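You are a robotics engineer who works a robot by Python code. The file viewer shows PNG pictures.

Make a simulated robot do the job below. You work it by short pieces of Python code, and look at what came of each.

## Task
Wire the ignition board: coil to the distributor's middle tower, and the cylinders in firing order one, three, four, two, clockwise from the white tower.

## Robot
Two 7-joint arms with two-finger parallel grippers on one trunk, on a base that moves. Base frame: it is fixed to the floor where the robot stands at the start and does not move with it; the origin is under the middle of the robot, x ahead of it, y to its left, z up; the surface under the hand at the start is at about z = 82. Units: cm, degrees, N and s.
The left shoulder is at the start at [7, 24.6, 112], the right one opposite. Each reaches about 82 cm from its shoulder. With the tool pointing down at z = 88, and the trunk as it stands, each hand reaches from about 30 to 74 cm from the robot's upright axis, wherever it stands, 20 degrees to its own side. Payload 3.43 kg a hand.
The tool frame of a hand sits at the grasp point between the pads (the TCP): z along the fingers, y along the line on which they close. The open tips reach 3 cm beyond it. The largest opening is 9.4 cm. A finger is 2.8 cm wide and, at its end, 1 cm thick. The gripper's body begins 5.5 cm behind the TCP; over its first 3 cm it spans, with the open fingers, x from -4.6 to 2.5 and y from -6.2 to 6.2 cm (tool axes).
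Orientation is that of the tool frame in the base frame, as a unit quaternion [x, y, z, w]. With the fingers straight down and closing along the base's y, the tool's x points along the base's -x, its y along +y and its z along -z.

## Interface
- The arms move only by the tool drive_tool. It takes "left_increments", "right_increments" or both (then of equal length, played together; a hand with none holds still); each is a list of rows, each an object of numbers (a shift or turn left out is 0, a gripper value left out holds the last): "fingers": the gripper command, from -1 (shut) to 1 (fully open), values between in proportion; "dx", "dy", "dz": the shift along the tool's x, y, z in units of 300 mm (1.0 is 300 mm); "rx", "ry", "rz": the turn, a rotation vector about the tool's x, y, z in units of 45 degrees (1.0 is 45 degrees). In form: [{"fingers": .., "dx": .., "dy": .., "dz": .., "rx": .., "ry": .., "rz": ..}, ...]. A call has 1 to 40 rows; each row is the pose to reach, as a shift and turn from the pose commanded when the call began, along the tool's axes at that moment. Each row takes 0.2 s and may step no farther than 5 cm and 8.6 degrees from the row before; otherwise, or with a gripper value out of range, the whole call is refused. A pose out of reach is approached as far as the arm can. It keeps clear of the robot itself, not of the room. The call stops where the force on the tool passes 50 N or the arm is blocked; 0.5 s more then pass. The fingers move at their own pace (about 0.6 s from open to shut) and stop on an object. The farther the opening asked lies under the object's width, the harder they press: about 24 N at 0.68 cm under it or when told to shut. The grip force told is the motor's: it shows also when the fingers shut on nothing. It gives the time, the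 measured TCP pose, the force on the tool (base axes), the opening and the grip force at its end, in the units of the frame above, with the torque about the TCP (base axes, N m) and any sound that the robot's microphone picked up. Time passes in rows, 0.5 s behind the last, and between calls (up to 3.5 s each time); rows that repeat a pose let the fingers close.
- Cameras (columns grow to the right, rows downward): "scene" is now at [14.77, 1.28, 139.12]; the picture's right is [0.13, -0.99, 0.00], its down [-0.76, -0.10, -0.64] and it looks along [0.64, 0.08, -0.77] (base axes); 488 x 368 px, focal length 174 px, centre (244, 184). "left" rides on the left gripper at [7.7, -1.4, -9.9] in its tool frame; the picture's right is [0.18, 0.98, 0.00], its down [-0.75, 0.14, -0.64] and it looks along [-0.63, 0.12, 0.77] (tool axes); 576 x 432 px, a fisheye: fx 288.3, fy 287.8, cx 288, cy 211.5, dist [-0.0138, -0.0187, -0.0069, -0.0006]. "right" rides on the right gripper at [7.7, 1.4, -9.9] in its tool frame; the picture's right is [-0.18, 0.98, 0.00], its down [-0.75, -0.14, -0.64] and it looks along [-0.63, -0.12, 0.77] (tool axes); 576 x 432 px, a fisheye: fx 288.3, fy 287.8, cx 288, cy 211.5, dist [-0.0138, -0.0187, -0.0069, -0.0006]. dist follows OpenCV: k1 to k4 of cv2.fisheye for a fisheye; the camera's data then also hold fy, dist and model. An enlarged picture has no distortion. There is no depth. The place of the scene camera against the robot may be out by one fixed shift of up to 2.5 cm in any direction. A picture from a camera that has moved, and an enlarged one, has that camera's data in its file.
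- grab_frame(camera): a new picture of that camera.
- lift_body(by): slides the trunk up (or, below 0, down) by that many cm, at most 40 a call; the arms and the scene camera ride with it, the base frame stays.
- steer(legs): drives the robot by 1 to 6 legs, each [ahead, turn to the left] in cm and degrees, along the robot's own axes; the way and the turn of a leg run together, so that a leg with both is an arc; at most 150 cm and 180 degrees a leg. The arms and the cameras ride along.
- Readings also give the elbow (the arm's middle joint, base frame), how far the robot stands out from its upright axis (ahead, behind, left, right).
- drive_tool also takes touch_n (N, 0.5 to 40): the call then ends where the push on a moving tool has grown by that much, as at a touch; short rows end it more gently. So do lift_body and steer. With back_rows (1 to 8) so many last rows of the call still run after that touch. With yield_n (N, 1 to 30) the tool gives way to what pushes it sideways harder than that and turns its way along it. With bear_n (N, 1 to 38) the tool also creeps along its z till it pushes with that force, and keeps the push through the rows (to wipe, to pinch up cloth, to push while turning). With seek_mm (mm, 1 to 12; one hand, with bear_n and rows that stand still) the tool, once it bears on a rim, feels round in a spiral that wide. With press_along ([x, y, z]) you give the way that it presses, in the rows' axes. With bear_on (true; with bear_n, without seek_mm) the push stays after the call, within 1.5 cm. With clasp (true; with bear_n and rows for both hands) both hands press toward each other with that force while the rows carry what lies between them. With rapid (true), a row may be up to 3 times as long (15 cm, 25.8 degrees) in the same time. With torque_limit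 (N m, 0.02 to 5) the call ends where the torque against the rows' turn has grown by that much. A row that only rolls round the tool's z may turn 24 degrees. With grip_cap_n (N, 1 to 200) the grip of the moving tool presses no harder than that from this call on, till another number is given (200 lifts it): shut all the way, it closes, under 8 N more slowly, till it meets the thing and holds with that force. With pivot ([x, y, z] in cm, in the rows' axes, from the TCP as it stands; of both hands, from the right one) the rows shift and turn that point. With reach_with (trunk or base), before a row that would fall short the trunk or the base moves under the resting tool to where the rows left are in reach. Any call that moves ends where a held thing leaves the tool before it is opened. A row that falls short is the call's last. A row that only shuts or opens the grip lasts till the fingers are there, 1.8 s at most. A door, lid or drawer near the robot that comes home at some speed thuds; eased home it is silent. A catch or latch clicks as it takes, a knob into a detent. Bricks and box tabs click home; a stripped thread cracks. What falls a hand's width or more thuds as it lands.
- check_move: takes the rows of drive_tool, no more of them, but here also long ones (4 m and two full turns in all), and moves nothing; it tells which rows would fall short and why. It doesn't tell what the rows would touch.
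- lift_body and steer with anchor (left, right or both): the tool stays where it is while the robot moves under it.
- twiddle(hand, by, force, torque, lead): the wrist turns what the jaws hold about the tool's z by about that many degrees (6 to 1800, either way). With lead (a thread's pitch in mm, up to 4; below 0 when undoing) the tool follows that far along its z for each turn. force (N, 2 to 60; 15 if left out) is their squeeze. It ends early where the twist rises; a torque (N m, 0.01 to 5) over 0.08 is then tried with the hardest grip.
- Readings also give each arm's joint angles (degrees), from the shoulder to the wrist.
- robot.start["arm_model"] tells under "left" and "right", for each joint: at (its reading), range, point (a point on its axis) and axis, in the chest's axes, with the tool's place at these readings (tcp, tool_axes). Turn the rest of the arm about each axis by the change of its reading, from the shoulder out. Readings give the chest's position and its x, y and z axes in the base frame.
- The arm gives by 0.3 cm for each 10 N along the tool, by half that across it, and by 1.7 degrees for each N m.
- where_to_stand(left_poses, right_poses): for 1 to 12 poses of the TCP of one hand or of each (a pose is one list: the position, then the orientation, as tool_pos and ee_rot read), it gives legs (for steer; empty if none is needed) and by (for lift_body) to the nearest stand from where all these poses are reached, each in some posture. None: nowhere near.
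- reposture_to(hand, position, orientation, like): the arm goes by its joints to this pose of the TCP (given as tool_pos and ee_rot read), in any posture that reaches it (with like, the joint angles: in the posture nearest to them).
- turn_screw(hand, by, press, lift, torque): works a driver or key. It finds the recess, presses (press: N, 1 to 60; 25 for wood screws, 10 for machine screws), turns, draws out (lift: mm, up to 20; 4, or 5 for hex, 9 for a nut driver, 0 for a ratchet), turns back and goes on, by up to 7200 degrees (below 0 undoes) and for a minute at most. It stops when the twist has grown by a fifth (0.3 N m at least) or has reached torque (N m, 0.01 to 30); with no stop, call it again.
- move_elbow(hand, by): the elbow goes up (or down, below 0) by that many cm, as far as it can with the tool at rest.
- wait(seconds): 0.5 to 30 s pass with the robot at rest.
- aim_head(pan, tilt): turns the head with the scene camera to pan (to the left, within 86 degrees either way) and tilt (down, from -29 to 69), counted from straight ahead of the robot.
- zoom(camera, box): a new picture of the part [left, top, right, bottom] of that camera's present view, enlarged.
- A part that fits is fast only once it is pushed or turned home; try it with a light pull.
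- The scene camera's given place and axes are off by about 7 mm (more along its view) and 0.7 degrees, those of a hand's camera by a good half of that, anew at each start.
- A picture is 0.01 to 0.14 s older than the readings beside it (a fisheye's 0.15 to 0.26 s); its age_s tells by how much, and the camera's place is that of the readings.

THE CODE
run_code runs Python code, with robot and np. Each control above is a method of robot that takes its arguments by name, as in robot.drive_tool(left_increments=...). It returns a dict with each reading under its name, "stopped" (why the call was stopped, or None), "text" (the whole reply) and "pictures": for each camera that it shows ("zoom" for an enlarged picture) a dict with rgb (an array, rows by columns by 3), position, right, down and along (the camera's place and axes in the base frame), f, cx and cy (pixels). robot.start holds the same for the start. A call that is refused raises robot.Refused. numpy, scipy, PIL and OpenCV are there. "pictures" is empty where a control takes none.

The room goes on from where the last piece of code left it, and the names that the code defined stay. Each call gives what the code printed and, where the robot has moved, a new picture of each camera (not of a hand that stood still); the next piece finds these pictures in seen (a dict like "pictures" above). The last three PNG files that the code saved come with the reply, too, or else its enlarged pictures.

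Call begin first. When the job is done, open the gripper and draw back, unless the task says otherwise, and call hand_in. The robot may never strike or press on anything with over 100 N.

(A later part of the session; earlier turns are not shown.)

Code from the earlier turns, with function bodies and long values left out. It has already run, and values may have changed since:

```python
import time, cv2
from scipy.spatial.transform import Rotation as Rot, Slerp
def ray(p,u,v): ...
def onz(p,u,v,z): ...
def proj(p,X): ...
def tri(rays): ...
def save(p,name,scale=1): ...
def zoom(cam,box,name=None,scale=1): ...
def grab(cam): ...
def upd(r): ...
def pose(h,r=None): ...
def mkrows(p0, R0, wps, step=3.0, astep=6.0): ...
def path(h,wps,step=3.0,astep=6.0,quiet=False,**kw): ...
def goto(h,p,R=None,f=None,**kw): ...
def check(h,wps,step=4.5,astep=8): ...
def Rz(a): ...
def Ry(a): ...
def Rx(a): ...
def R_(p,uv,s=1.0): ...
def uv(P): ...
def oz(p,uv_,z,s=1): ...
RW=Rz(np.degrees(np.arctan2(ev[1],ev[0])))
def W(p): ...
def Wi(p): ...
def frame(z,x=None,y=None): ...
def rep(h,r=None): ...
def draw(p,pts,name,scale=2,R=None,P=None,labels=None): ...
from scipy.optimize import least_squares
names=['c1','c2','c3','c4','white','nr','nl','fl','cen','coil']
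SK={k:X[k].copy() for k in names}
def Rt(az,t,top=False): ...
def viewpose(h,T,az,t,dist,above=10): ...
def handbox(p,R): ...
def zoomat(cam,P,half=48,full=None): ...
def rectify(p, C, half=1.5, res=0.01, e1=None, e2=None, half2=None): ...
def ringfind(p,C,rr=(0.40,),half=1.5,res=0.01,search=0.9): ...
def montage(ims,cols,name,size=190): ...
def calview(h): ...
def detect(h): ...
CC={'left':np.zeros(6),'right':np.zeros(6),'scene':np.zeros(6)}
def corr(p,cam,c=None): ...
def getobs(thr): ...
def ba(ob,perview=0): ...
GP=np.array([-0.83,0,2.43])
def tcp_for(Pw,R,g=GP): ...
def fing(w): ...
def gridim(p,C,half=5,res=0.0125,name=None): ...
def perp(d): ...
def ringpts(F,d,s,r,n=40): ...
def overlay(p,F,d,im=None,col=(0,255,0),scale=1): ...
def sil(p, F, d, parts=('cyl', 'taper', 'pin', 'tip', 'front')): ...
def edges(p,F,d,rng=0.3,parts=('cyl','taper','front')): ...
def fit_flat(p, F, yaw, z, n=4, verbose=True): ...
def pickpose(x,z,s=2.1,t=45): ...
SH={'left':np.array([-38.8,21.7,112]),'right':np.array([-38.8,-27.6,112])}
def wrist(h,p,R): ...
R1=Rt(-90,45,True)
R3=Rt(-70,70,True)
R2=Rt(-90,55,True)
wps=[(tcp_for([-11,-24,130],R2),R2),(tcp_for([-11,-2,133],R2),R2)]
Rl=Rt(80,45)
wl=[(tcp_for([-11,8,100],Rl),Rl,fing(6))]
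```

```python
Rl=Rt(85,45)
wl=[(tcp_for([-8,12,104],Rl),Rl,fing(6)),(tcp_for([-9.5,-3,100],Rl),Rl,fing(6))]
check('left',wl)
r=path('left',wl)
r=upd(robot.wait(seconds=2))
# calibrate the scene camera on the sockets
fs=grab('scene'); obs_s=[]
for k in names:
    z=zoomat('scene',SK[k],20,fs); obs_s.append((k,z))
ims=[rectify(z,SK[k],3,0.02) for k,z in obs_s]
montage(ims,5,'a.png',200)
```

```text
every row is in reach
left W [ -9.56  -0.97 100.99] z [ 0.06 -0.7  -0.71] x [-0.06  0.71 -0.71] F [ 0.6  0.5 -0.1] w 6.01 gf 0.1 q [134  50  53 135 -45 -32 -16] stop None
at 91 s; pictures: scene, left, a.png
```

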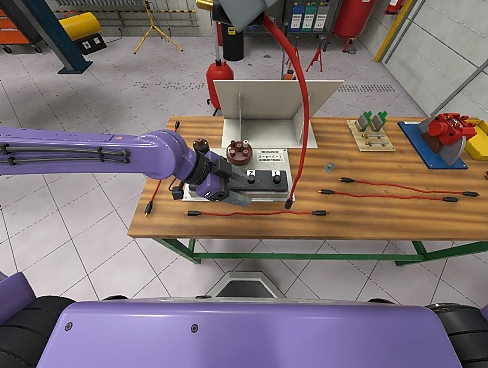

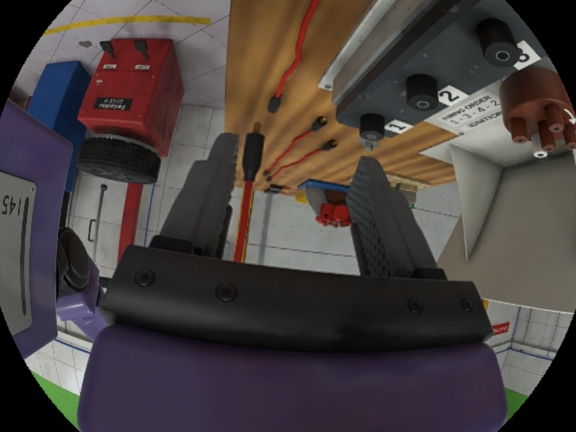

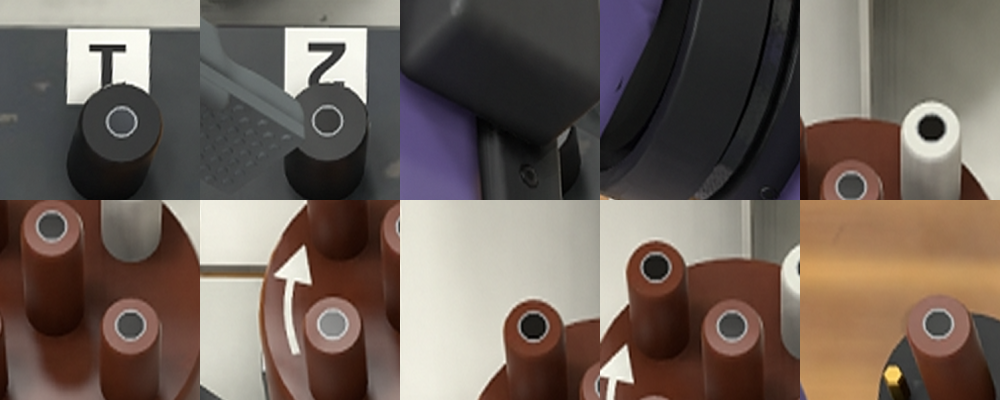

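```python
so=[]
for k,z in obs_s:
    if k in('c3','c4'): continue
    P,s,im=ringfind(z,SK[k]+RW.apply([-0.75,-0.8,0]),rr=(0.41,0.49),search=0.6); so.append((k,z,proj(z,P)[0]))
def res(c):
    o=[]
    for k,z,q in so: o+=list((proj(corr(z,'scene',c),SK[k])[0]-q)/z['f']*60/0.05)
    return np.r_[o,c[:3]/1.5,c[3:]/0.012]
s=least_squares(res,np.zeros(6)); CC['scene']=s.x; print(s.x[:3],np.degrees(s.x[3:]),s.fun[:16]*0.05)
fs=corr(grab('scene'),'scene'); fl_=corr(grab('left'),'left')
P,e=tri([ray(fs,289,205),ray(fl_,254,152)]); print(Wi(P),e)
zs=corr(zoom('scene',[265,185,313,221]),'scene'); zl=corr(zoom('left',[214,112,294,192]),'left')
def side(ims,name,h=576):
    save(np.hstack([cv2.resize(i,(int(i.shape[1]*h/i.shape[0]),h),interpolation=cv2.INTER_CUBIC) if i.shape[0]!=h else i for i in ims]),name)
d0=RW.apply([0,0,-1.]); F0=P+d0*1.8
side([overlay(zs,F0,d0),overlay(zl,F0,d0)],'a.png')
```

```text
[-0.73 -0.46 -0.53] [ 0.01 -0.11 -0.34] [ 0.03  0.01 -0.02 -0.01 -0.01 -0.01 -0.01  0.   -0.01  0.   -0.   -0.   -0.01 -0.    0.02  0.  ]
[-11.17 -14.6   94.84] [0.18826434911150472, 0.18826434911150525]
at 91 s; pictures: a.png
```

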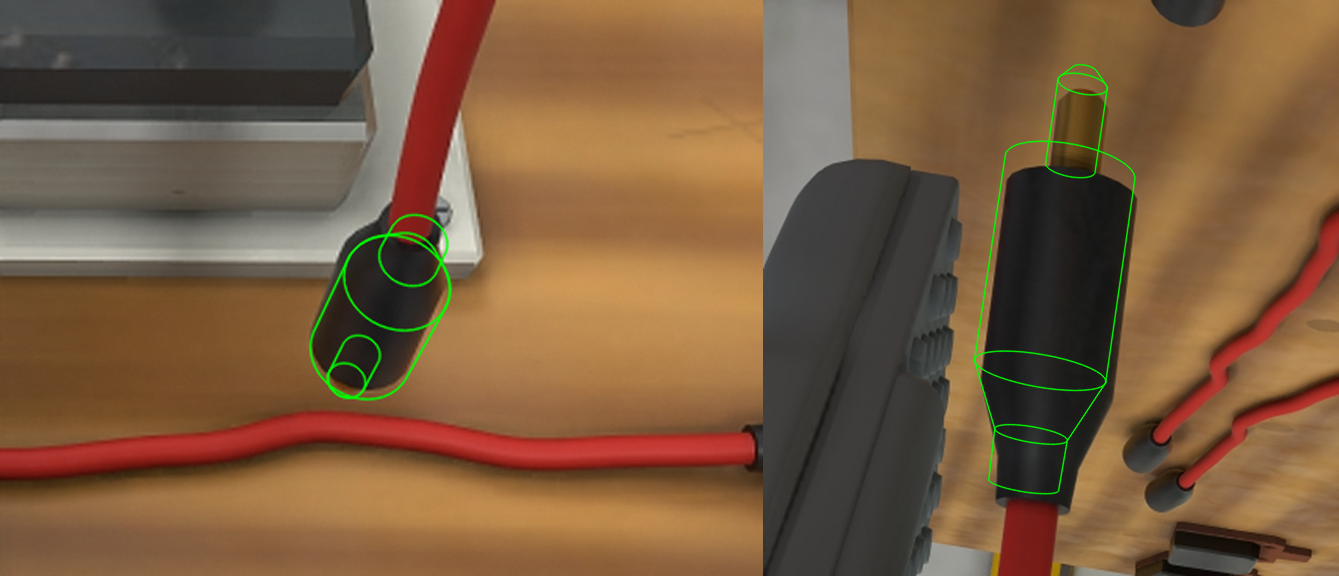

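```python
def fit3d(views,F,d,n=5,rngs=(0.6,0.35,0.2,0.12,0.1),parts=('cyl','taper','front'),prior=None,verbose=True,thr=0.08,wts=None):
    F=np.array(F,float); d=np.array(d,float)/np.linalg.norm(d)
    wts=wts or [1]*len(views)
    for it in range(n):
        e1,e2=perp(d); F0,d0=F.copy(),d.copy()
        def mk(x):
            dd=d0+x[3]*e1+x[4]*e2; dd/=np.linalg.norm(dd); return F0-d0*1.5+x[:3]+dd*1.5,dd
        Es=[edges(p,F,d,rng=rngs[min(it,len(rngs)-1)],parts=parts) for p in views]
        def res(x):
            o=[];Fx,dx=mk(x)
            for p,E,w_ in zip(views,Es,wts):
                for e,(P,nn,k) in zip(E,sil(p,Fx,dx,parts)):
                    if e is None or e[1]<thr: continue
                    view=P-p['position']; view/=np.linalg.norm(view); nn=nn-view*(nn@view); nn/=np.linalg.norm(nn)
                    # distance of the model point from the ray through the found edge
                    ve=e[0]-p['position']; q=p['position']+ve*(np.linalg.norm(P-p['position'])/(ve@view))
                    o.append(w_*((q-P)@nn+0.015))
            o+=list(x[:3]*0.01)+list(x[3:]*0.03)
            if prior is not None: o+=list(prior(Fx,dx))
            return np.array(o)
        s=least_squares(res,np.zeros(5),loss='cauchy',f_scale=0.05 if it>0 else 0.15); F,d=mk(s.x)
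    if verbose: print('F',Wi(F),'d',RW.inv().apply(d).round(3),'n',len(s.fun),'med',np.median(abs(s.fun)).round(3))
    return F,d
F,d=fit3d([zs,zl],F0+[0,0,0.3],d0)
side([overlay(zs,F,d),overlay(zl,F,d)],'a.png')
```

```text
F [-11.13 -14.54  93.39] d [-0.03 -0.01 -1.  ] n 96 med 0.01
at 91 s; pictures: a.png
```

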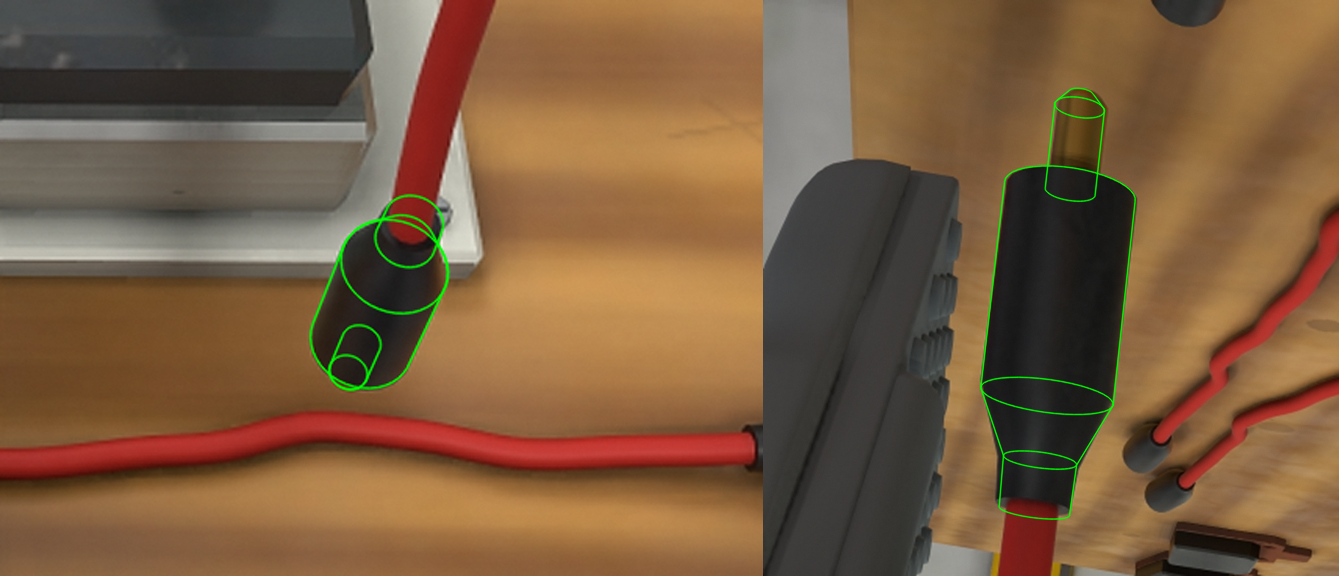

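```python
G2=np.array([0,0,2.0]); DT=np.array([1,0,1])/np.sqrt(2)
def align(R,dt,dw):
    a=R.apply(dt); ax=np.cross(a,dw); s=np.linalg.norm(ax)
    return R if s<1e-9 else Rot.from_rotvec(ax/s*np.arctan2(s,a@dw))*R
def hvec(az): return RW.apply([-np.cos(np.radians(az)),np.sin(np.radians(az)),0])
def airpose(F,d,az,back=0,s=2.2):
    R=align(Rt(az,45),DT,d); return F-d*s-R.apply(G2)+hvec(az)*back,R
p,R=airpose(F,d,40,3.5)
check('left',[(p,R),airpose(F,d,40,0)])
goto('left',p,R,f=fing(4.5),step=2,astep=5)
def look(cams,F,d,halfcm=4.2):
    out=[]
    for c in cams:
        full=corr(grab(c),c); C=F-d*1.5; dist=np.linalg.norm(C-full['position'])
        half=max(24 if c=='scene' else 36,int(full['f']*halfcm/dist))
        u_,v_=proj(full,C)[0]; Hh,Ww=full['rgb'].shape[:2]; hw=int(half*4/3) if c=='scene' else half
        l=int(np.clip(round(u_-hw),0,Ww-2*hw)); t=int(np.clip(round(v_-half),0,Hh-2*half))
        out.append(corr(zoom(c,[l,t,l+2*hw,t+2*half]),c))
    return out
vs=look(['scene','left'],F,d)
F,d=fit3d(vs,F,d)
side([overlay(v,F,d) for v in vs],'a.png')
```

```text
every row is in reach
left W [-14.92 -11.26  97.11] z [ 0.52 -0.46 -0.72] x [-0.56  0.44 -0.7 ] F [ 0.2 -0.7 -0.2] w 4.51 gf 0.1 q [170 -11  60 139  38  26 -35] stop None
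F [-11.19 -14.54  93.42] d [-0.08  0.   -1.  ] n 93 med 0.025
at 94 s; pictures: scene, left, a.png
```

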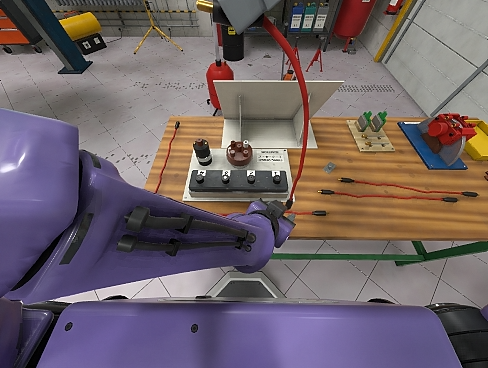

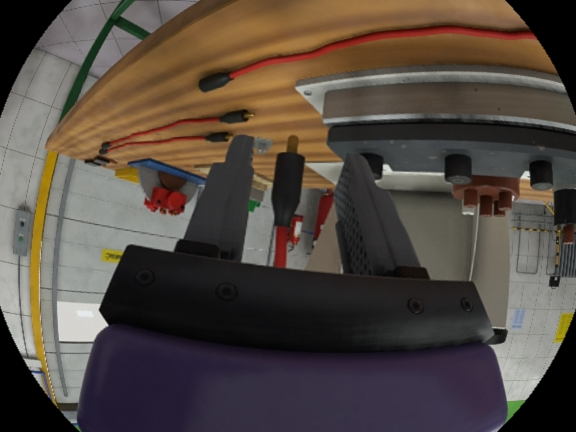

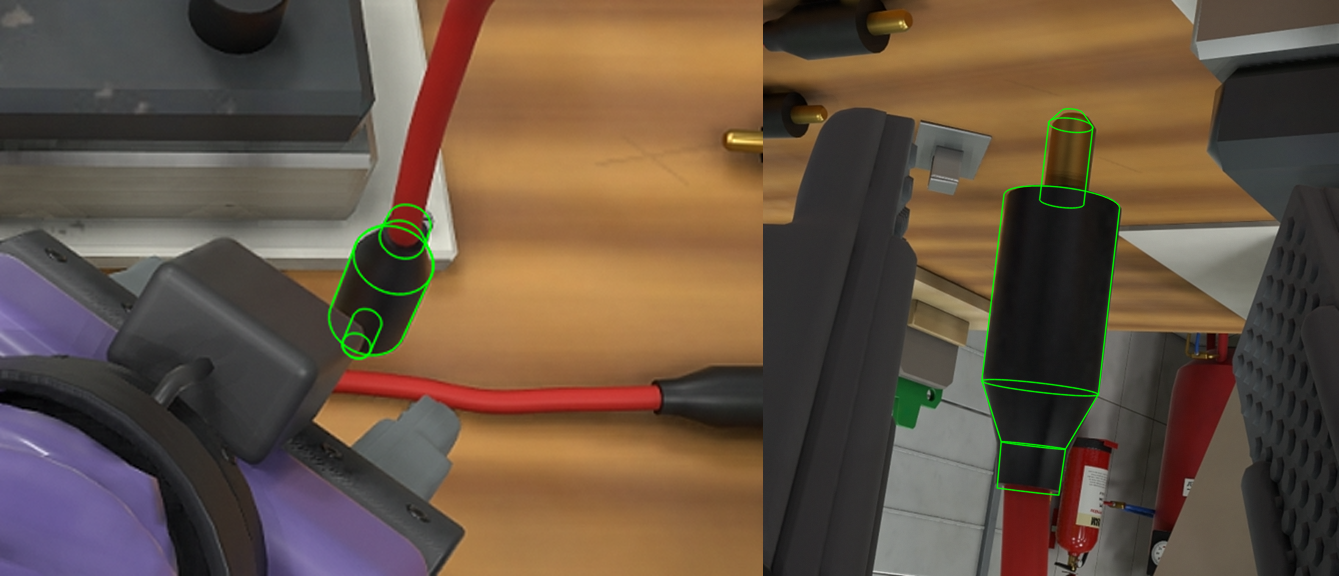

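```python
F=W([-11.15,-14.54,93.4]); d=RW.apply([-0.035,-0.005,-1]); d/=np.linalg.norm(d)
p,R=airpose(F,d,40,0)
goto('left',p,R,step=1)
def hold(h,f,n=3,**kw):
    r=upd(robot.drive_tool(**{h+'_increments':[{'fingers':float(f)}]*n},**kw)); rep(h,r); return r
hold('left',fing(2.4),2)
hold('left',-1)
vs=look(['left'],F,d)
def inplane(h):
    p,R=pose(h); y=R.apply([0,1,0])
    return lambda F,d:[((F-2*d-p)@y)*0.3,(d@y)*2]
F,d=fit3d(vs,F,d,prior=inplane('left'))
def totool(h,F,d):
    p,R=pose(h); return R.inv().apply(F-p),R.inv().apply(d)
print(totool('left',F,d), G2+2.2*DT)
side([overlay(v,F,d) for v in vs],'a.png')
```

```text
left W [-12.15 -13.47  96.95] z [ 0.52 -0.46 -0.72] x [-0.57  0.45 -0.69] F [ 0.1 -0.3  0.8] w 4.51 gf 0.0 q [164 -12  57 132  43  25 -45] stop None
left W [-12.1  -13.52  97.05] z [ 0.52 -0.46 -0.72] x [-0.57  0.45 -0.69] F [-0.1  0.   0.3] w 2.4 gf 0.1 q [164 -12  57 132  43  25 -45] stop None
left W [-12.08 -13.55  97.02] z [ 0.51 -0.46 -0.72] x [-0.57  0.45 -0.69] F [-0.1  0.8  0.2] w 1.64 gf 24.0 q [164 -12  57 132  43  25 -45] stop None
F [-11.96 -13.61  94.28] d [ 0.4  -0.22 -0.89] n 46 med 0.025
(array([1.79, 0.12, 2.07]), array([0.29, 0.12, 0.95])) [1.56 0.   3.56]
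at 97 s; pictures: scene, left, a.png
```

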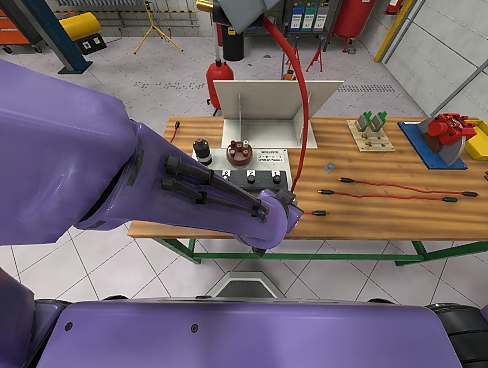

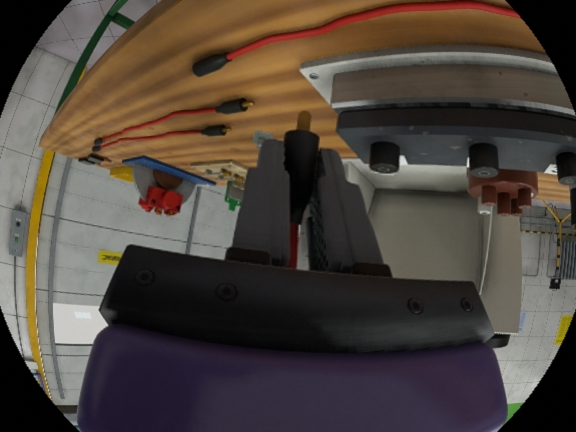

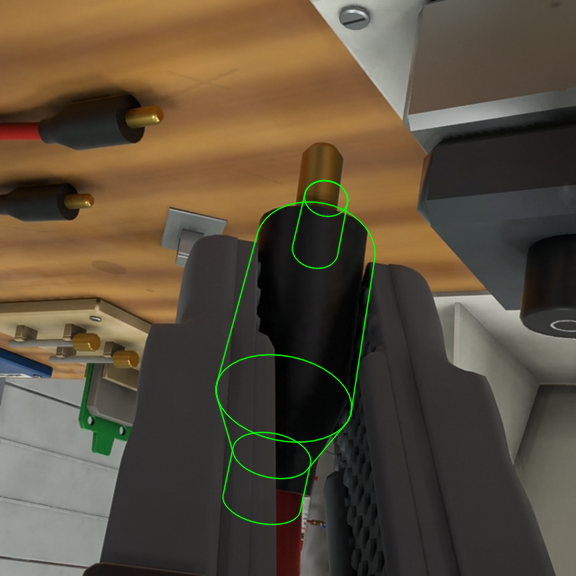

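```python
HG={'left':G2.copy(),'right':GP.copy()}
def rows_n(p0,R0,wps,ns):
    rows=[];poses=[];pp,RR=p0,R0
    for (p,R),n in zip(wps,ns):
        rv=(RR.inv()*R).as_rotvec()
        for i in range(1,n+1):
            t=i/n; pi=pp+(p-pp)*t; Ri=RR*Rot.from_rotvec(rv*t); poses.append((pi,Ri))
            d=R0.inv().apply(pi-p0)/30; w_=np.degrees((R0.inv()*Ri).as_rotvec())/45
            rows.append({k:float(v) for k,v in zip(('dx','dy','dz','rx','ry','rz'),np.r_[d,w_])})
        pp,RR=p,R
    return rows,poses
def both(wl,wr,step=2.0,astep=6,dry=False,**kw):
    L0,R0=pose('left'),pose('right'); ns=[];pl,pr=L0,R0
    for a,b in zip(wl,wr):
        n=max(np.linalg.norm(a[0]-pl[0])/step,np.linalg.norm(b[0]-pr[0])/step,np.degrees((pl[1].inv()*a[1]).magnitude())/astep,np.degrees((pr[1].inv()*b[1]).magnitude())/astep)
        ns.append(max(1,int(np.ceil(n)))); pl,pr=a,b
    rl,PL=rows_n(*L0,wl,ns); rr,PR=rows_n(*R0,wr,ns)
    ds=[np.linalg.norm(a[0]+a[1].apply(HG['left']-2.3*DT)-b[0]-b[1].apply(HG['right']-2.3*DT)) for a,b in zip(PL,PR)]
    print('rows',len(rl),'back-to-back',np.round([ds[0],min(ds),max(ds),ds[-1]],1))
    if dry:
        print(robot.check_move(left_increments=rl,right_increments=rr)['text']); return
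    r=upd(robot.drive_tool(left_increments=rl,right_increments=rr,**kw)); rep('left');rep('right'); return r
def gp(h,P,R): return (tcp_for(P,R,HG[h]),R)
wl=[gp('left',[-8,-2,103],Rt(70,45)),gp('left',[-6,5,110],Rt(90,50)),gp('left',[-6,6,116],Rt(90,55)),gp('left',[-6,6,122],Rt(90,60))]
wr=[gp('right',[-8,-14,127],Rt(-90,55,True)),gp('right',[-6,-14,122],Rt(-90,55,True)*Rz(-60)),gp('right',[-6,-15,116],Rt(-90,50,True)*Rz(-120)),gp('right',[-6,-12,110],Rt(-90,45,True)*Rz(-179))]
both(wl,wr,step=3,astep=7.5,dry=True)
```

```text
rows 31 back-to-back [33.2 21.1 33.2 22.1]
every row is in reach
at 97 s; pictures: scene
```

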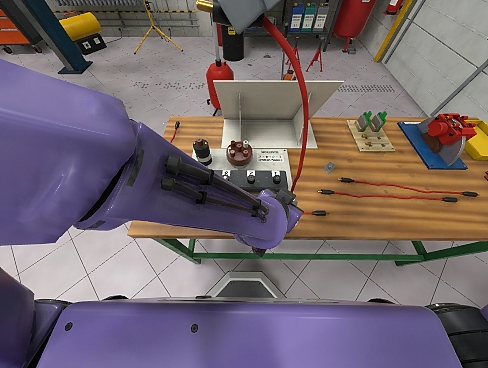

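```python
both(wl[:2],wr[:2],step=1.5,astep=5)
zoom('scene',[130,0,400,200],'a.png',2);
```

```text
rows 23 back-to-back [34.5 23.2 34.5 23.3]
left W [ -6.05   6.59 111.21] z [-0.   -0.76 -0.64] x [ 0.    0.64 -0.76] F [-0.1  0.  -0.7] w 1.64 gf 23.7 q [166  47  26 124  13 -54 -59] stop None
right W [ -6.7  -15.77 123.74] z [ 0.    0.82 -0.58] x [-0.87  0.29  0.41] F [-0.2  0.   0.6] w 1.7 gf 24.1 q [142  67  72 114  -1 -79 100] stop None
at 102 s; pictures: scene, right, left, a.png
```

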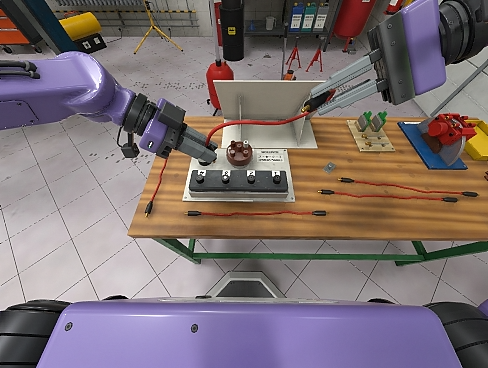

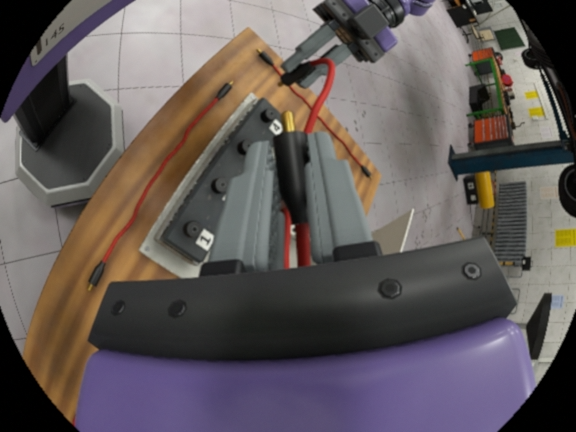

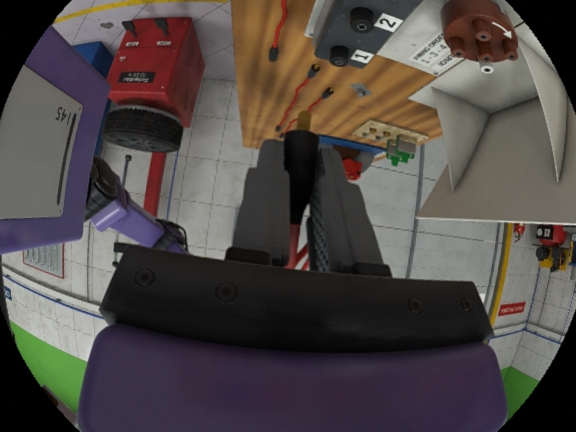

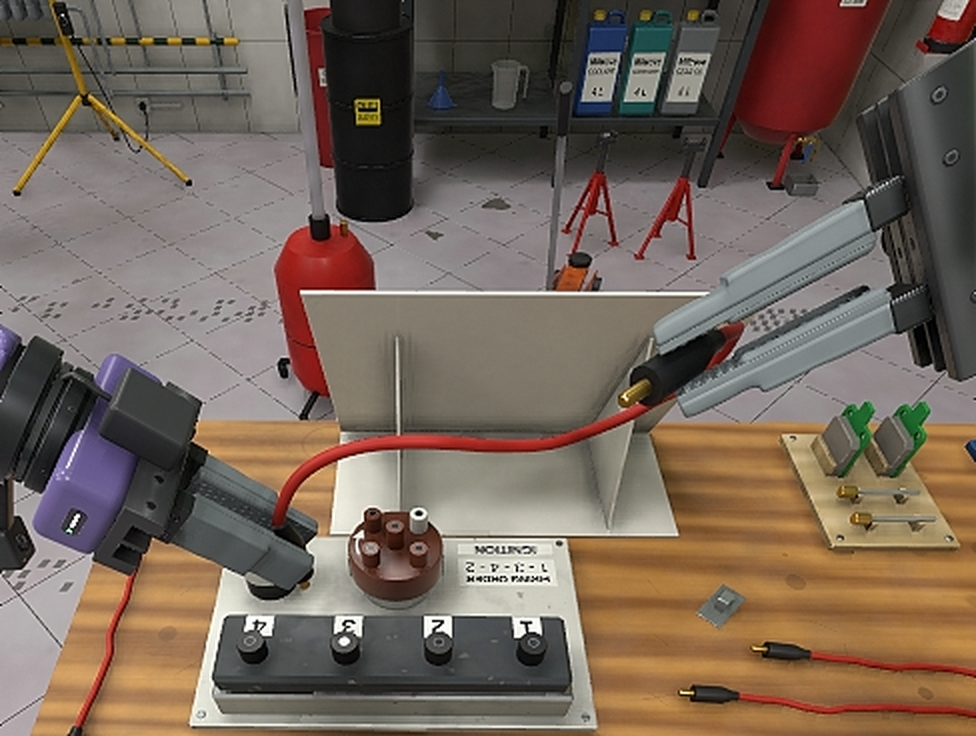

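```python
wl2=[gp('left',[-6,6,114],Rt(90,50)),gp('left',[-6,6,114],Rt(90,45))]
wr2=[wr[2],gp('right',[-6,-10,112],Rt(-90,45,True)*Rz(-179.9))]
both(wl2,wr2,step=1.5,astep=5)
zoom('scene',[130,0,400,200],'a.png',2);
```

```text
rows 26 back-to-back [23.2 16.1 23.2 16.1]
left W [ -5.81   7.4  115.69] z [-0.   -0.71 -0.71] x [-0.    0.71 -0.71] F [ 0.6 -0.  -0.1] w 1.64 gf 23.8 q [156  56  47 119  -3 -68 -32] stop None
right W [ -6.04 -12.27 113.15] z [-0.01  0.71 -0.71] x [-0.01 -0.71 -0.71] F [-1.2  0.3 -0.5] w 1.71 gf 24.2 q [117  64  87 122 -24 -74 -13] stop None
at 108 s; pictures: scene, right, left, a.png
```

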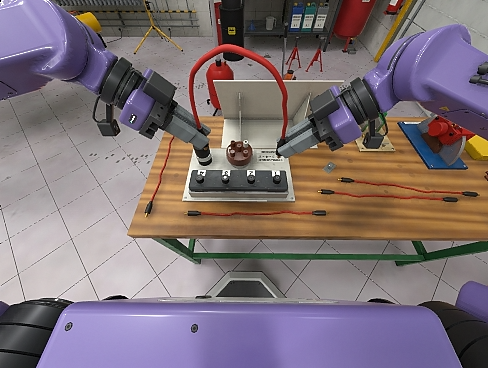

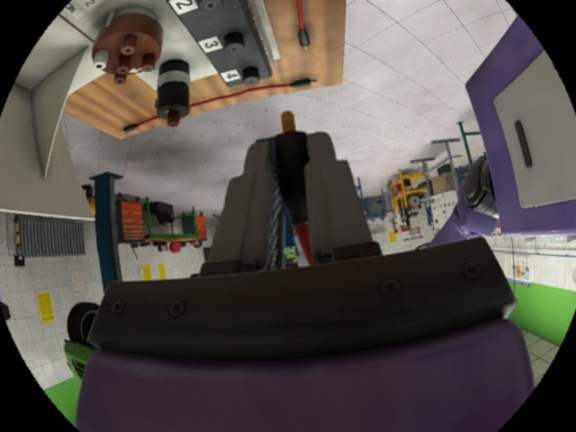

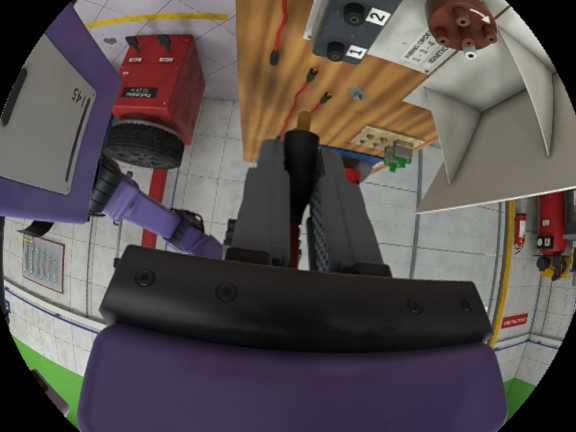

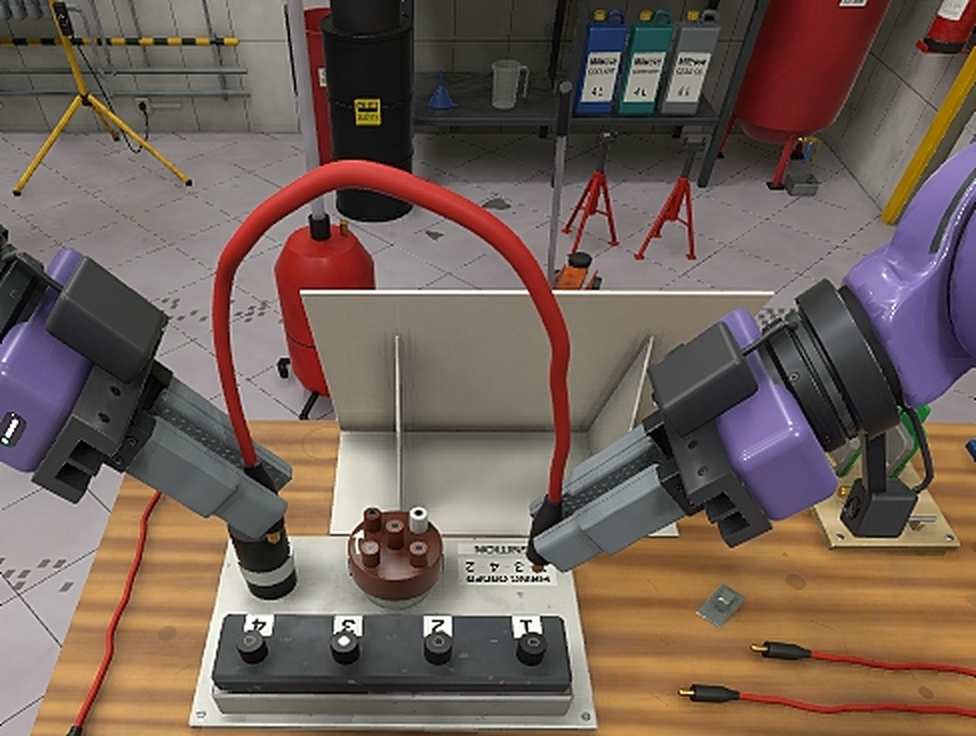

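```python
from scipy.optimize import minimize
def hang(th0,Lg,m=12.0,L=38.5,n=40):
    # th0: exit angle from straight down (deg); m: end weight in cm of cable
    ds=L/n
    def E(th):
        t=np.r_[np.radians(th0),th]; mid=(t[1:]+t[:-1])/2; z=-np.cumsum(np.cos(mid))*ds
        return 0.5*Lg**3*np.sum(np.diff(t)**2)/ds+np.sum(z+0.5*ds*np.cos(mid))*ds+m*(z[-1]-2.6*np.cos(t[-1]))
    s=minimize(E,np.radians(th0)*np.linspace(1,0,n)**2,method='BFGS'); t=np.r_[np.radians(th0),s.x]; mid=(t[1:]+t[:-1])/2
    return np.array([np.sum(np.sin(mid))*ds+4.45*np.sin(t[-1]),-np.sum(np.cos(mid))*ds-4.45*np.cos(t[-1]),np.degrees(t[-1])])
for m in (10,25):
  for Lg in (10,12,14,16):
    print(m,Lg,hang(80,Lg,m),hang(135,Lg,m),hang(155,Lg,m),hang(170,Lg,m))
```

```text
10 10 [  6.47 -40.7    0.28] [  9.46 -36.94   0.52] [ 10.1  -35.29   0.63] [ 10.39 -33.98   0.72]
10 12 [  8.94 -39.91   1.38] [ 13.18 -34.83   2.55] [ 14.14 -32.56   3.08] [ 14.62 -30.77   3.53]
10 14 [ 11.9  -38.97   3.85] [ 17.7  -32.24   7.16] [ 19.07 -29.2    8.67] [ 19.81 -26.75   9.98]
10 16 [ 15.26 -37.81   7.84] [ 22.83 -28.93  14.7 ] [ 24.67 -24.79  17.9 ] [ 25.68 -21.38  20.73]
25 10 [  5.42 -41.02   0.05] [  7.87 -37.83   0.09] [  8.36 -36.42   0.1 ] [  8.57 -35.33   0.12]
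25 12 [  7.3  -40.38   0.34] [ 10.64 -36.12   0.63] [ 11.33 -34.24   0.76] [ 11.64 -32.77   0.87]
25 14 [  9.48 -39.66   1.26] [ 13.87 -34.18   2.33] [ 14.81 -31.75   2.81] [ 15.26 -29.84   3.22]
25 16 [ 11.94 -38.84   3.13] [ 17.57 -31.94   5.8 ] [ 18.81 -28.86   7.  ] [ 19.42 -26.41   8.04]
at 108 s; pictures: none, as the robot has not moved
```

```python
wl=[gp('left',[-8,6,122],Rt(90,70)),gp('left',[-8,6,129],Rt(90,90))]
wr=[gp('right',[-8,-10.4,105],Rt(-90,45)),gp('right',[-8,-10.4,99.4],Rt(-90,45))]
both(wl,wr,dry=True)
both(wl,wr,step=1.2,astep=4)
zoom('scene',[130,40,400,240],'a.png',2);
```

```text
rows 9 back-to-back [17.  17.  34.1 34.1]
every row is in reach
rows 13 back-to-back [16.7 16.7 34.1 34.1]
left W [ -8.24   7.82 128.58] z [ 0. -1.  0.] x [ 0.01 -0.   -1.  ] F [ 1.1 -4.  -5.7] w 1.64 gf 24.3 q [144  75  62 124  23 -50 -57] stop None
right W [ -8.07 -12.64 100.69] z [ 0.01  0.71 -0.7 ] x [ 0.01 -0.7  -0.71] F [-1.5  4.1  6.4] w 1.71 gf 24.3 q [107  71  77 133 -43 -58 -23] stop None
at 115 s; pictures: scene, right, left, a.png
```

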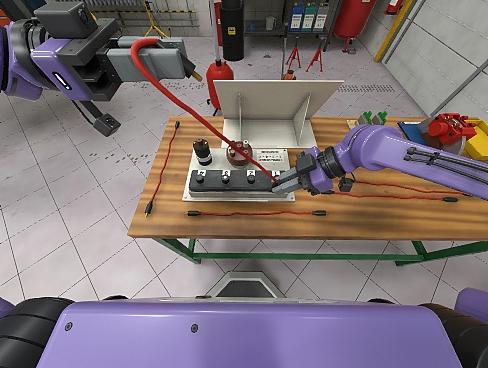

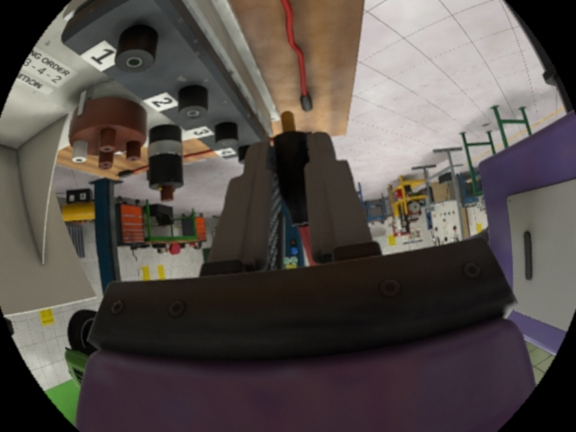

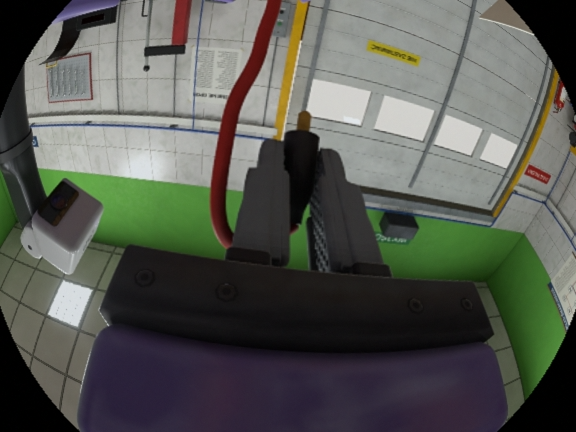

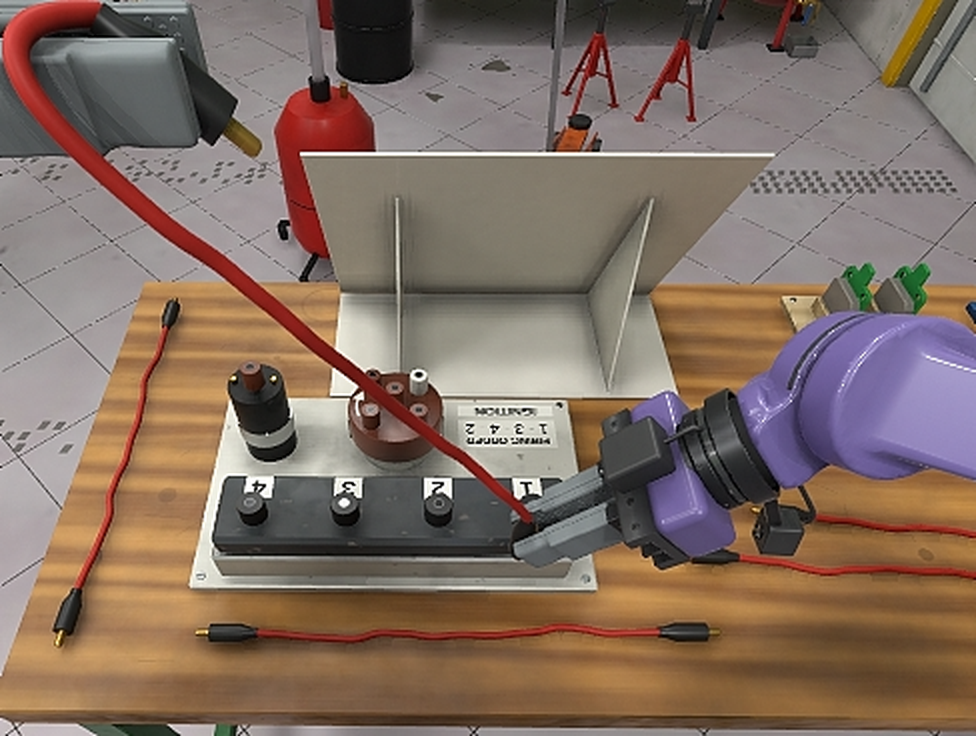

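```python
wl=[gp('left',[-8,5,122],Rt(90,80)),gp('left',[-8,5,117],Rt(90,45)),gp('left',[-7,5,120],Rt(90,15))]
wr=[gp('right',[-8,-10.4,100],Rt(-90,45))]*3
both(wl,wr,dry=True)
both(wl,wr,step=1.2,astep=4)
zoom('scene',[130,20,400,220],'a.png',2);
```

```text
rows 15 back-to-back [31.9 22.9 31.9 24.3]
every row is in reach
rows 23 back-to-back [32.4 22.9 32.4 24.3]
left W [ -7.03   5.53 122.22] z [-0.   -0.26 -0.97] x [-0.01  0.97 -0.26] F [-1.1  0.4 -0.5] w 1.63 gf 24.1 q [ 155   36   63  102    2 -103   -1] stop None
right W [ -7.87 -12.75 100.98] z [ 0.    0.7  -0.71] x [-0.   -0.71 -0.7 ] F [ 0.4 -0.3 -0.8] w 1.7 gf 23.8 q [104  71  81 132 -43 -60 -22] stop None
at 120 s; pictures: scene, left, a.png
```

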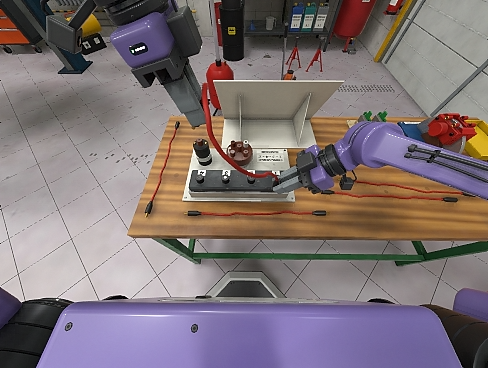

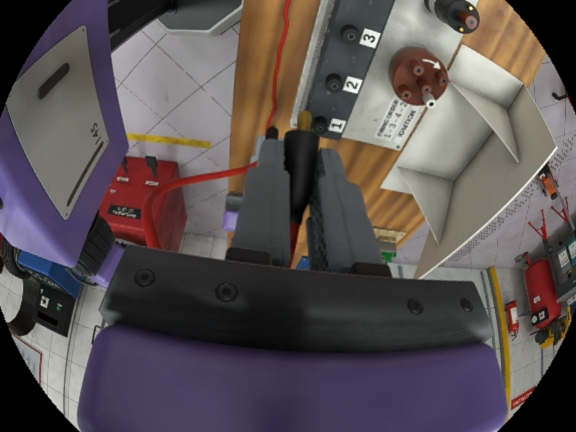

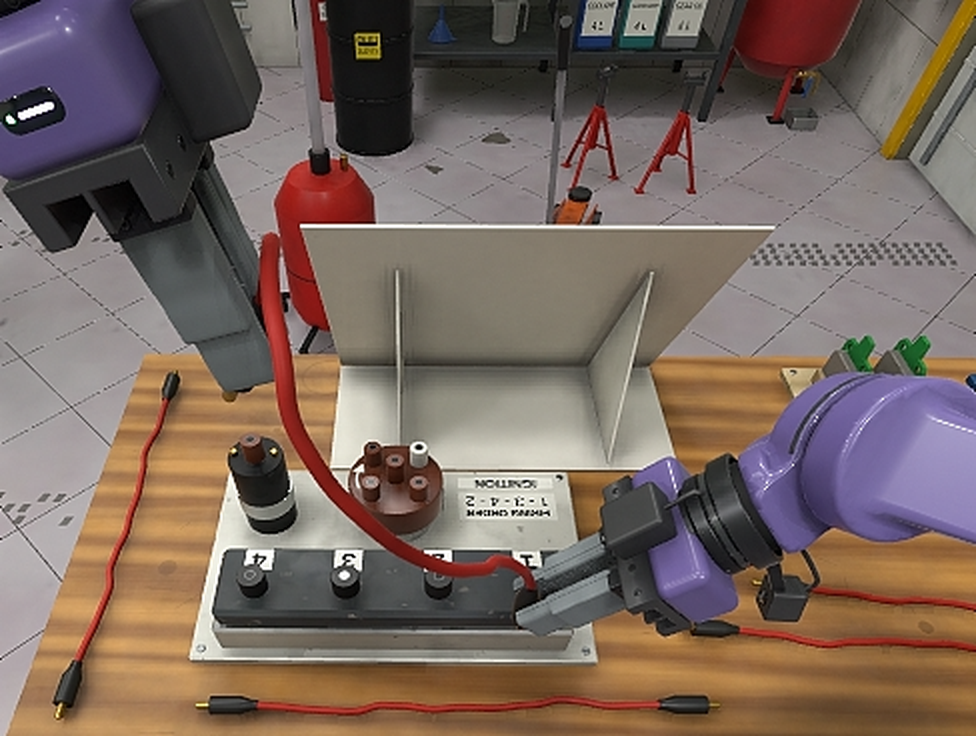

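```python
wl=[gp('left',[-6,7,111],Rt(85,45)),gp('left',[0,12.5,105],Rt(60,45))]
wr=[gp('right',[-5,-10,109],Rt(-90,45)),gp('right',[11.2,2,105],Rt(-50,45))]
both(wl,wr,dry=True)
both(wl,wr,step=1.2,astep=4)
zoom('scene',[130,50,330,200],'a.png',2);
```

```text
rows 16 back-to-back [22.6 14.8 22.6 15.4]
every row is in reach
rows 26 back-to-back [23.3 14.8 23.3 15.4]
left W [ -0.69  13.75 106.24] z [ 0.35 -0.62 -0.71] x [-0.35  0.61 -0.71] F [-1.2  0.1 -0.4] w 1.64 gf 23.6 q [145  75  47 129 -48 -54  -1] stop None
right W [  9.77   0.31 106.19] z [ 0.45  0.54 -0.71] x [-0.46 -0.54 -0.71] F [ 0.2 -0.6  0.1] w 1.7 gf 23.7 q [121  29  68 102 -72 -43  37] stop None
at 129 s; pictures: scene, right, left, a.png
```

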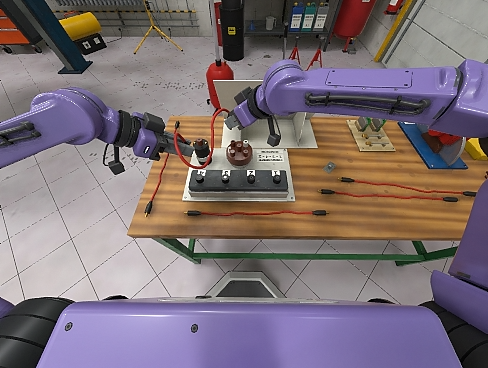

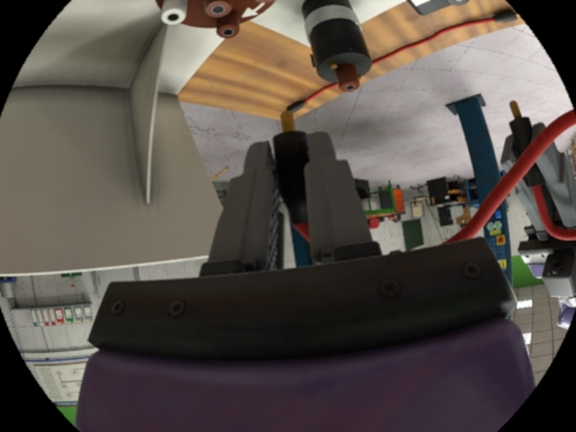

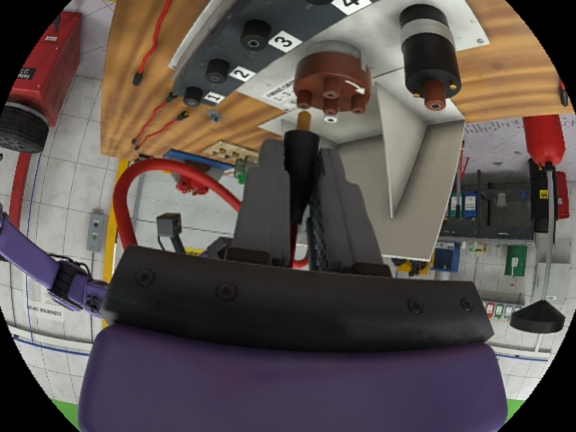

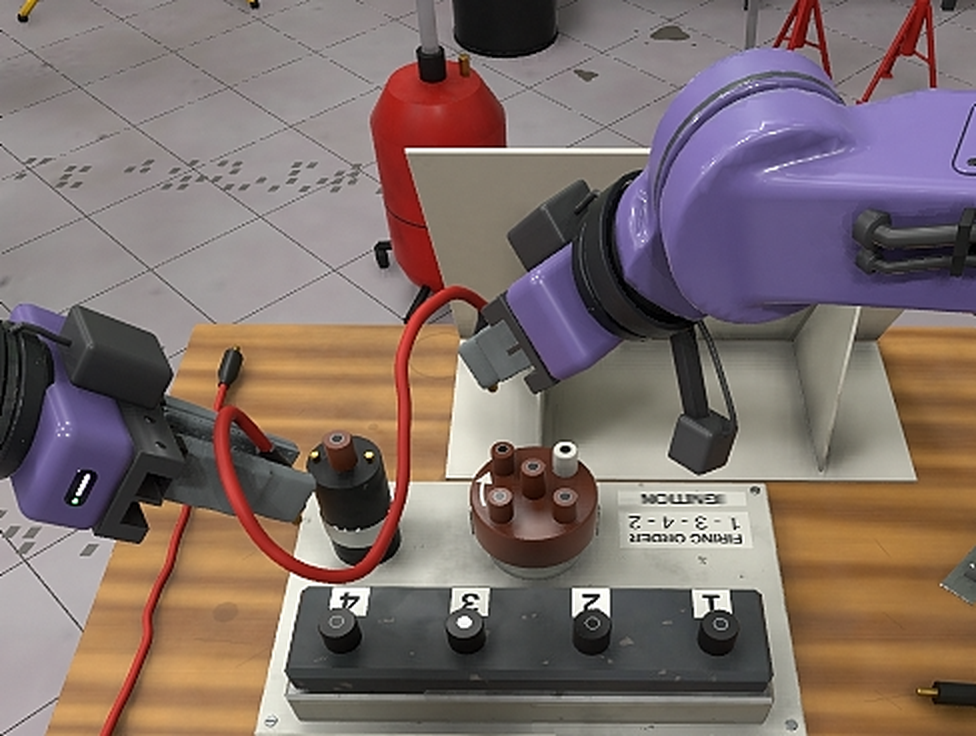

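```python
wl=[gp('left',[-4,8,112],Rt(85,45)),gp('left',[-6,6,122],Rt(90,15)),gp('left',[-6,6,130],Rt(90,10))]
wr=[gp('right',[-4,-9,107],Rt(-90,45)),gp('right',[-7,-10.5,105],Rt(-90,45)),gp('right',[-7,-10.5,104.5],Rt(-90,45))]
both(wl,wr,dry=True)
both(wl,wr,step=1.5,astep=4)
zoom('scene',[130,0,400,220],'a.png',2);
```

```text
rows 21 back-to-back [15.  14.7 29.3 29.3]
every row is in reach
rows 27 back-to-back [15.1 14.7 29.3 29.3]
left W [ -5.93   6.29 132.22] z [ 0.   -0.17 -0.99] x [-0.    0.99 -0.17] F [ 0.3 -0.6 -0.6] w 1.65 gf 23.3 q [ 158   26   64   79   20 -129    8] stop None
right W [ -7.05 -12.86 105.58] z [-0.    0.71 -0.71] x [ 0.   -0.71 -0.71] F [ 0.1 -0.4 -0.5] w 1.7 gf 23.6 q [109  69  83 129 -34 -66 -19] stop None
at 136 s; pictures: scene, right, left, a.png
```

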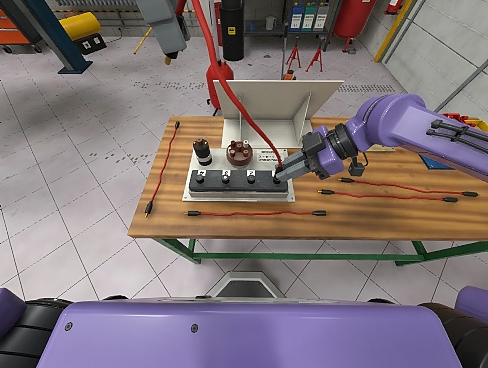

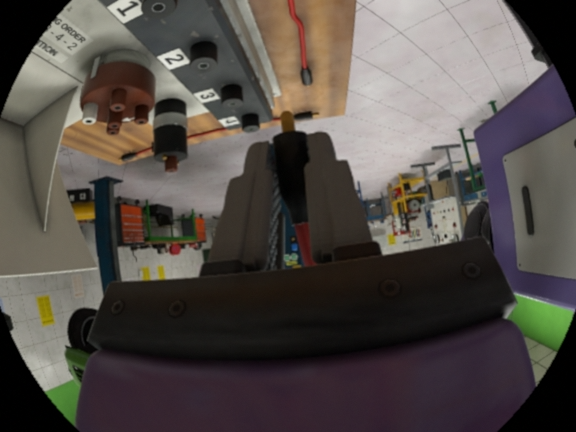

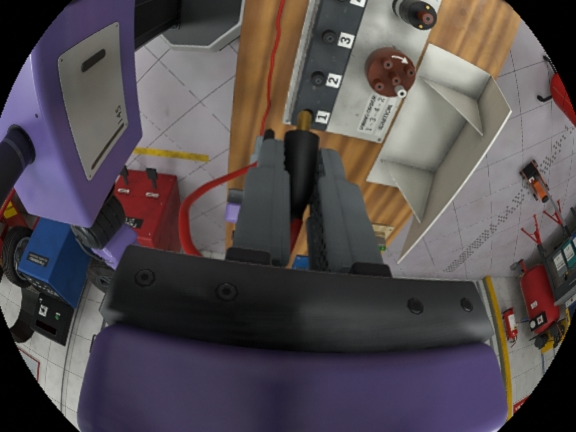

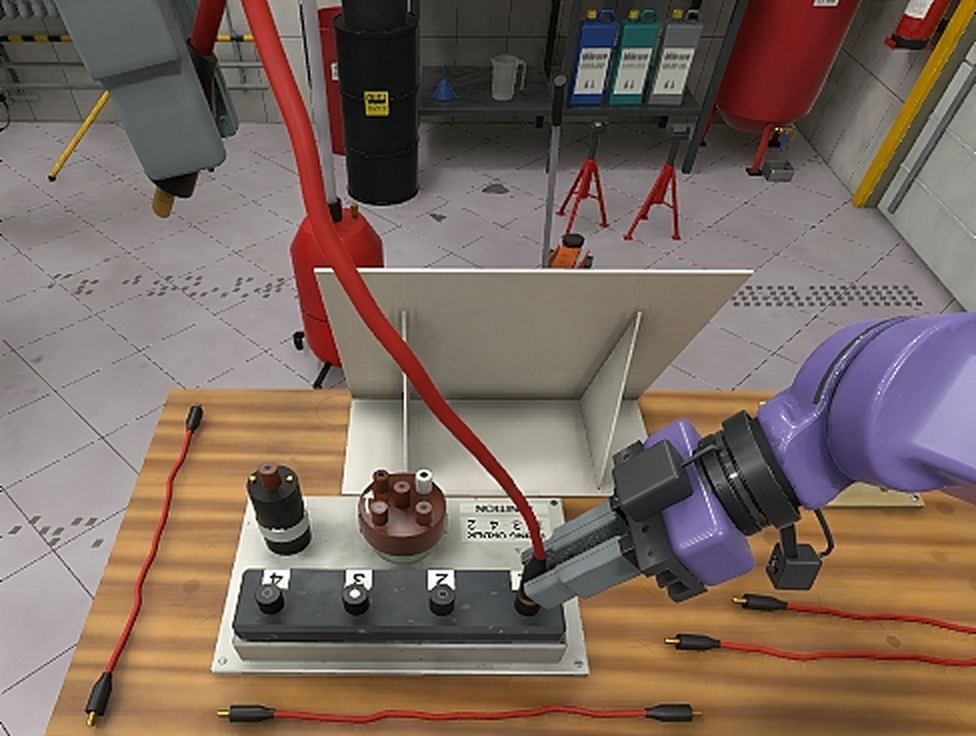

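```python
p,R=gp('right',[-9,-2,102.5],Rt(-90,45)); goto('right',p,R,step=1.2)
hold('right',fing(2.3),3)
hold('right',fing(7),3)
p,R=gp('right',[-9,-11,103],Rt(-90,45)); goto('right',p,R,step=1.5)
upd(robot.wait(seconds=3))
upd(robot.aim_head(pan=5,tilt=45))
zoom('scene',[110,20,400,280],'a.png',2);
```

```text
right W [ -8.96  -4.25 103.56] z [-0.    0.71 -0.71] x [ 0.   -0.71 -0.71] F [-0.2  0.3 -0.4] w 1.7 gf 24.1 q [111  54  79 131 -48 -51  -8] stop None
right W [ -8.92  -4.29 103.53] z [-0.    0.71 -0.71] x [ 0.   -0.71 -0.71] F [0.4 0.3 0.7] w 2.26 gf 0.1 q [111  54  79 131 -48 -51  -8] stop None
right W [ -9.02  -4.32 103.69] z [-0.    0.71 -0.71] x [ 0.   -0.71 -0.71] F [ 0.3 -0.6  1.1] w 7.04 gf 0.1 q [111  54  79 131 -48 -51  -8] stop None
right W [ -8.93 -13.45 104.06] z [-0.    0.71 -0.71] x [ 0.   -0.71 -0.71] F [-0.5 -0.6  0.7] w 7.04 gf 0.0 q [112  73  78 134 -36 -63 -20] stop None
at 150 s; pictures: scene, right, a.png
```

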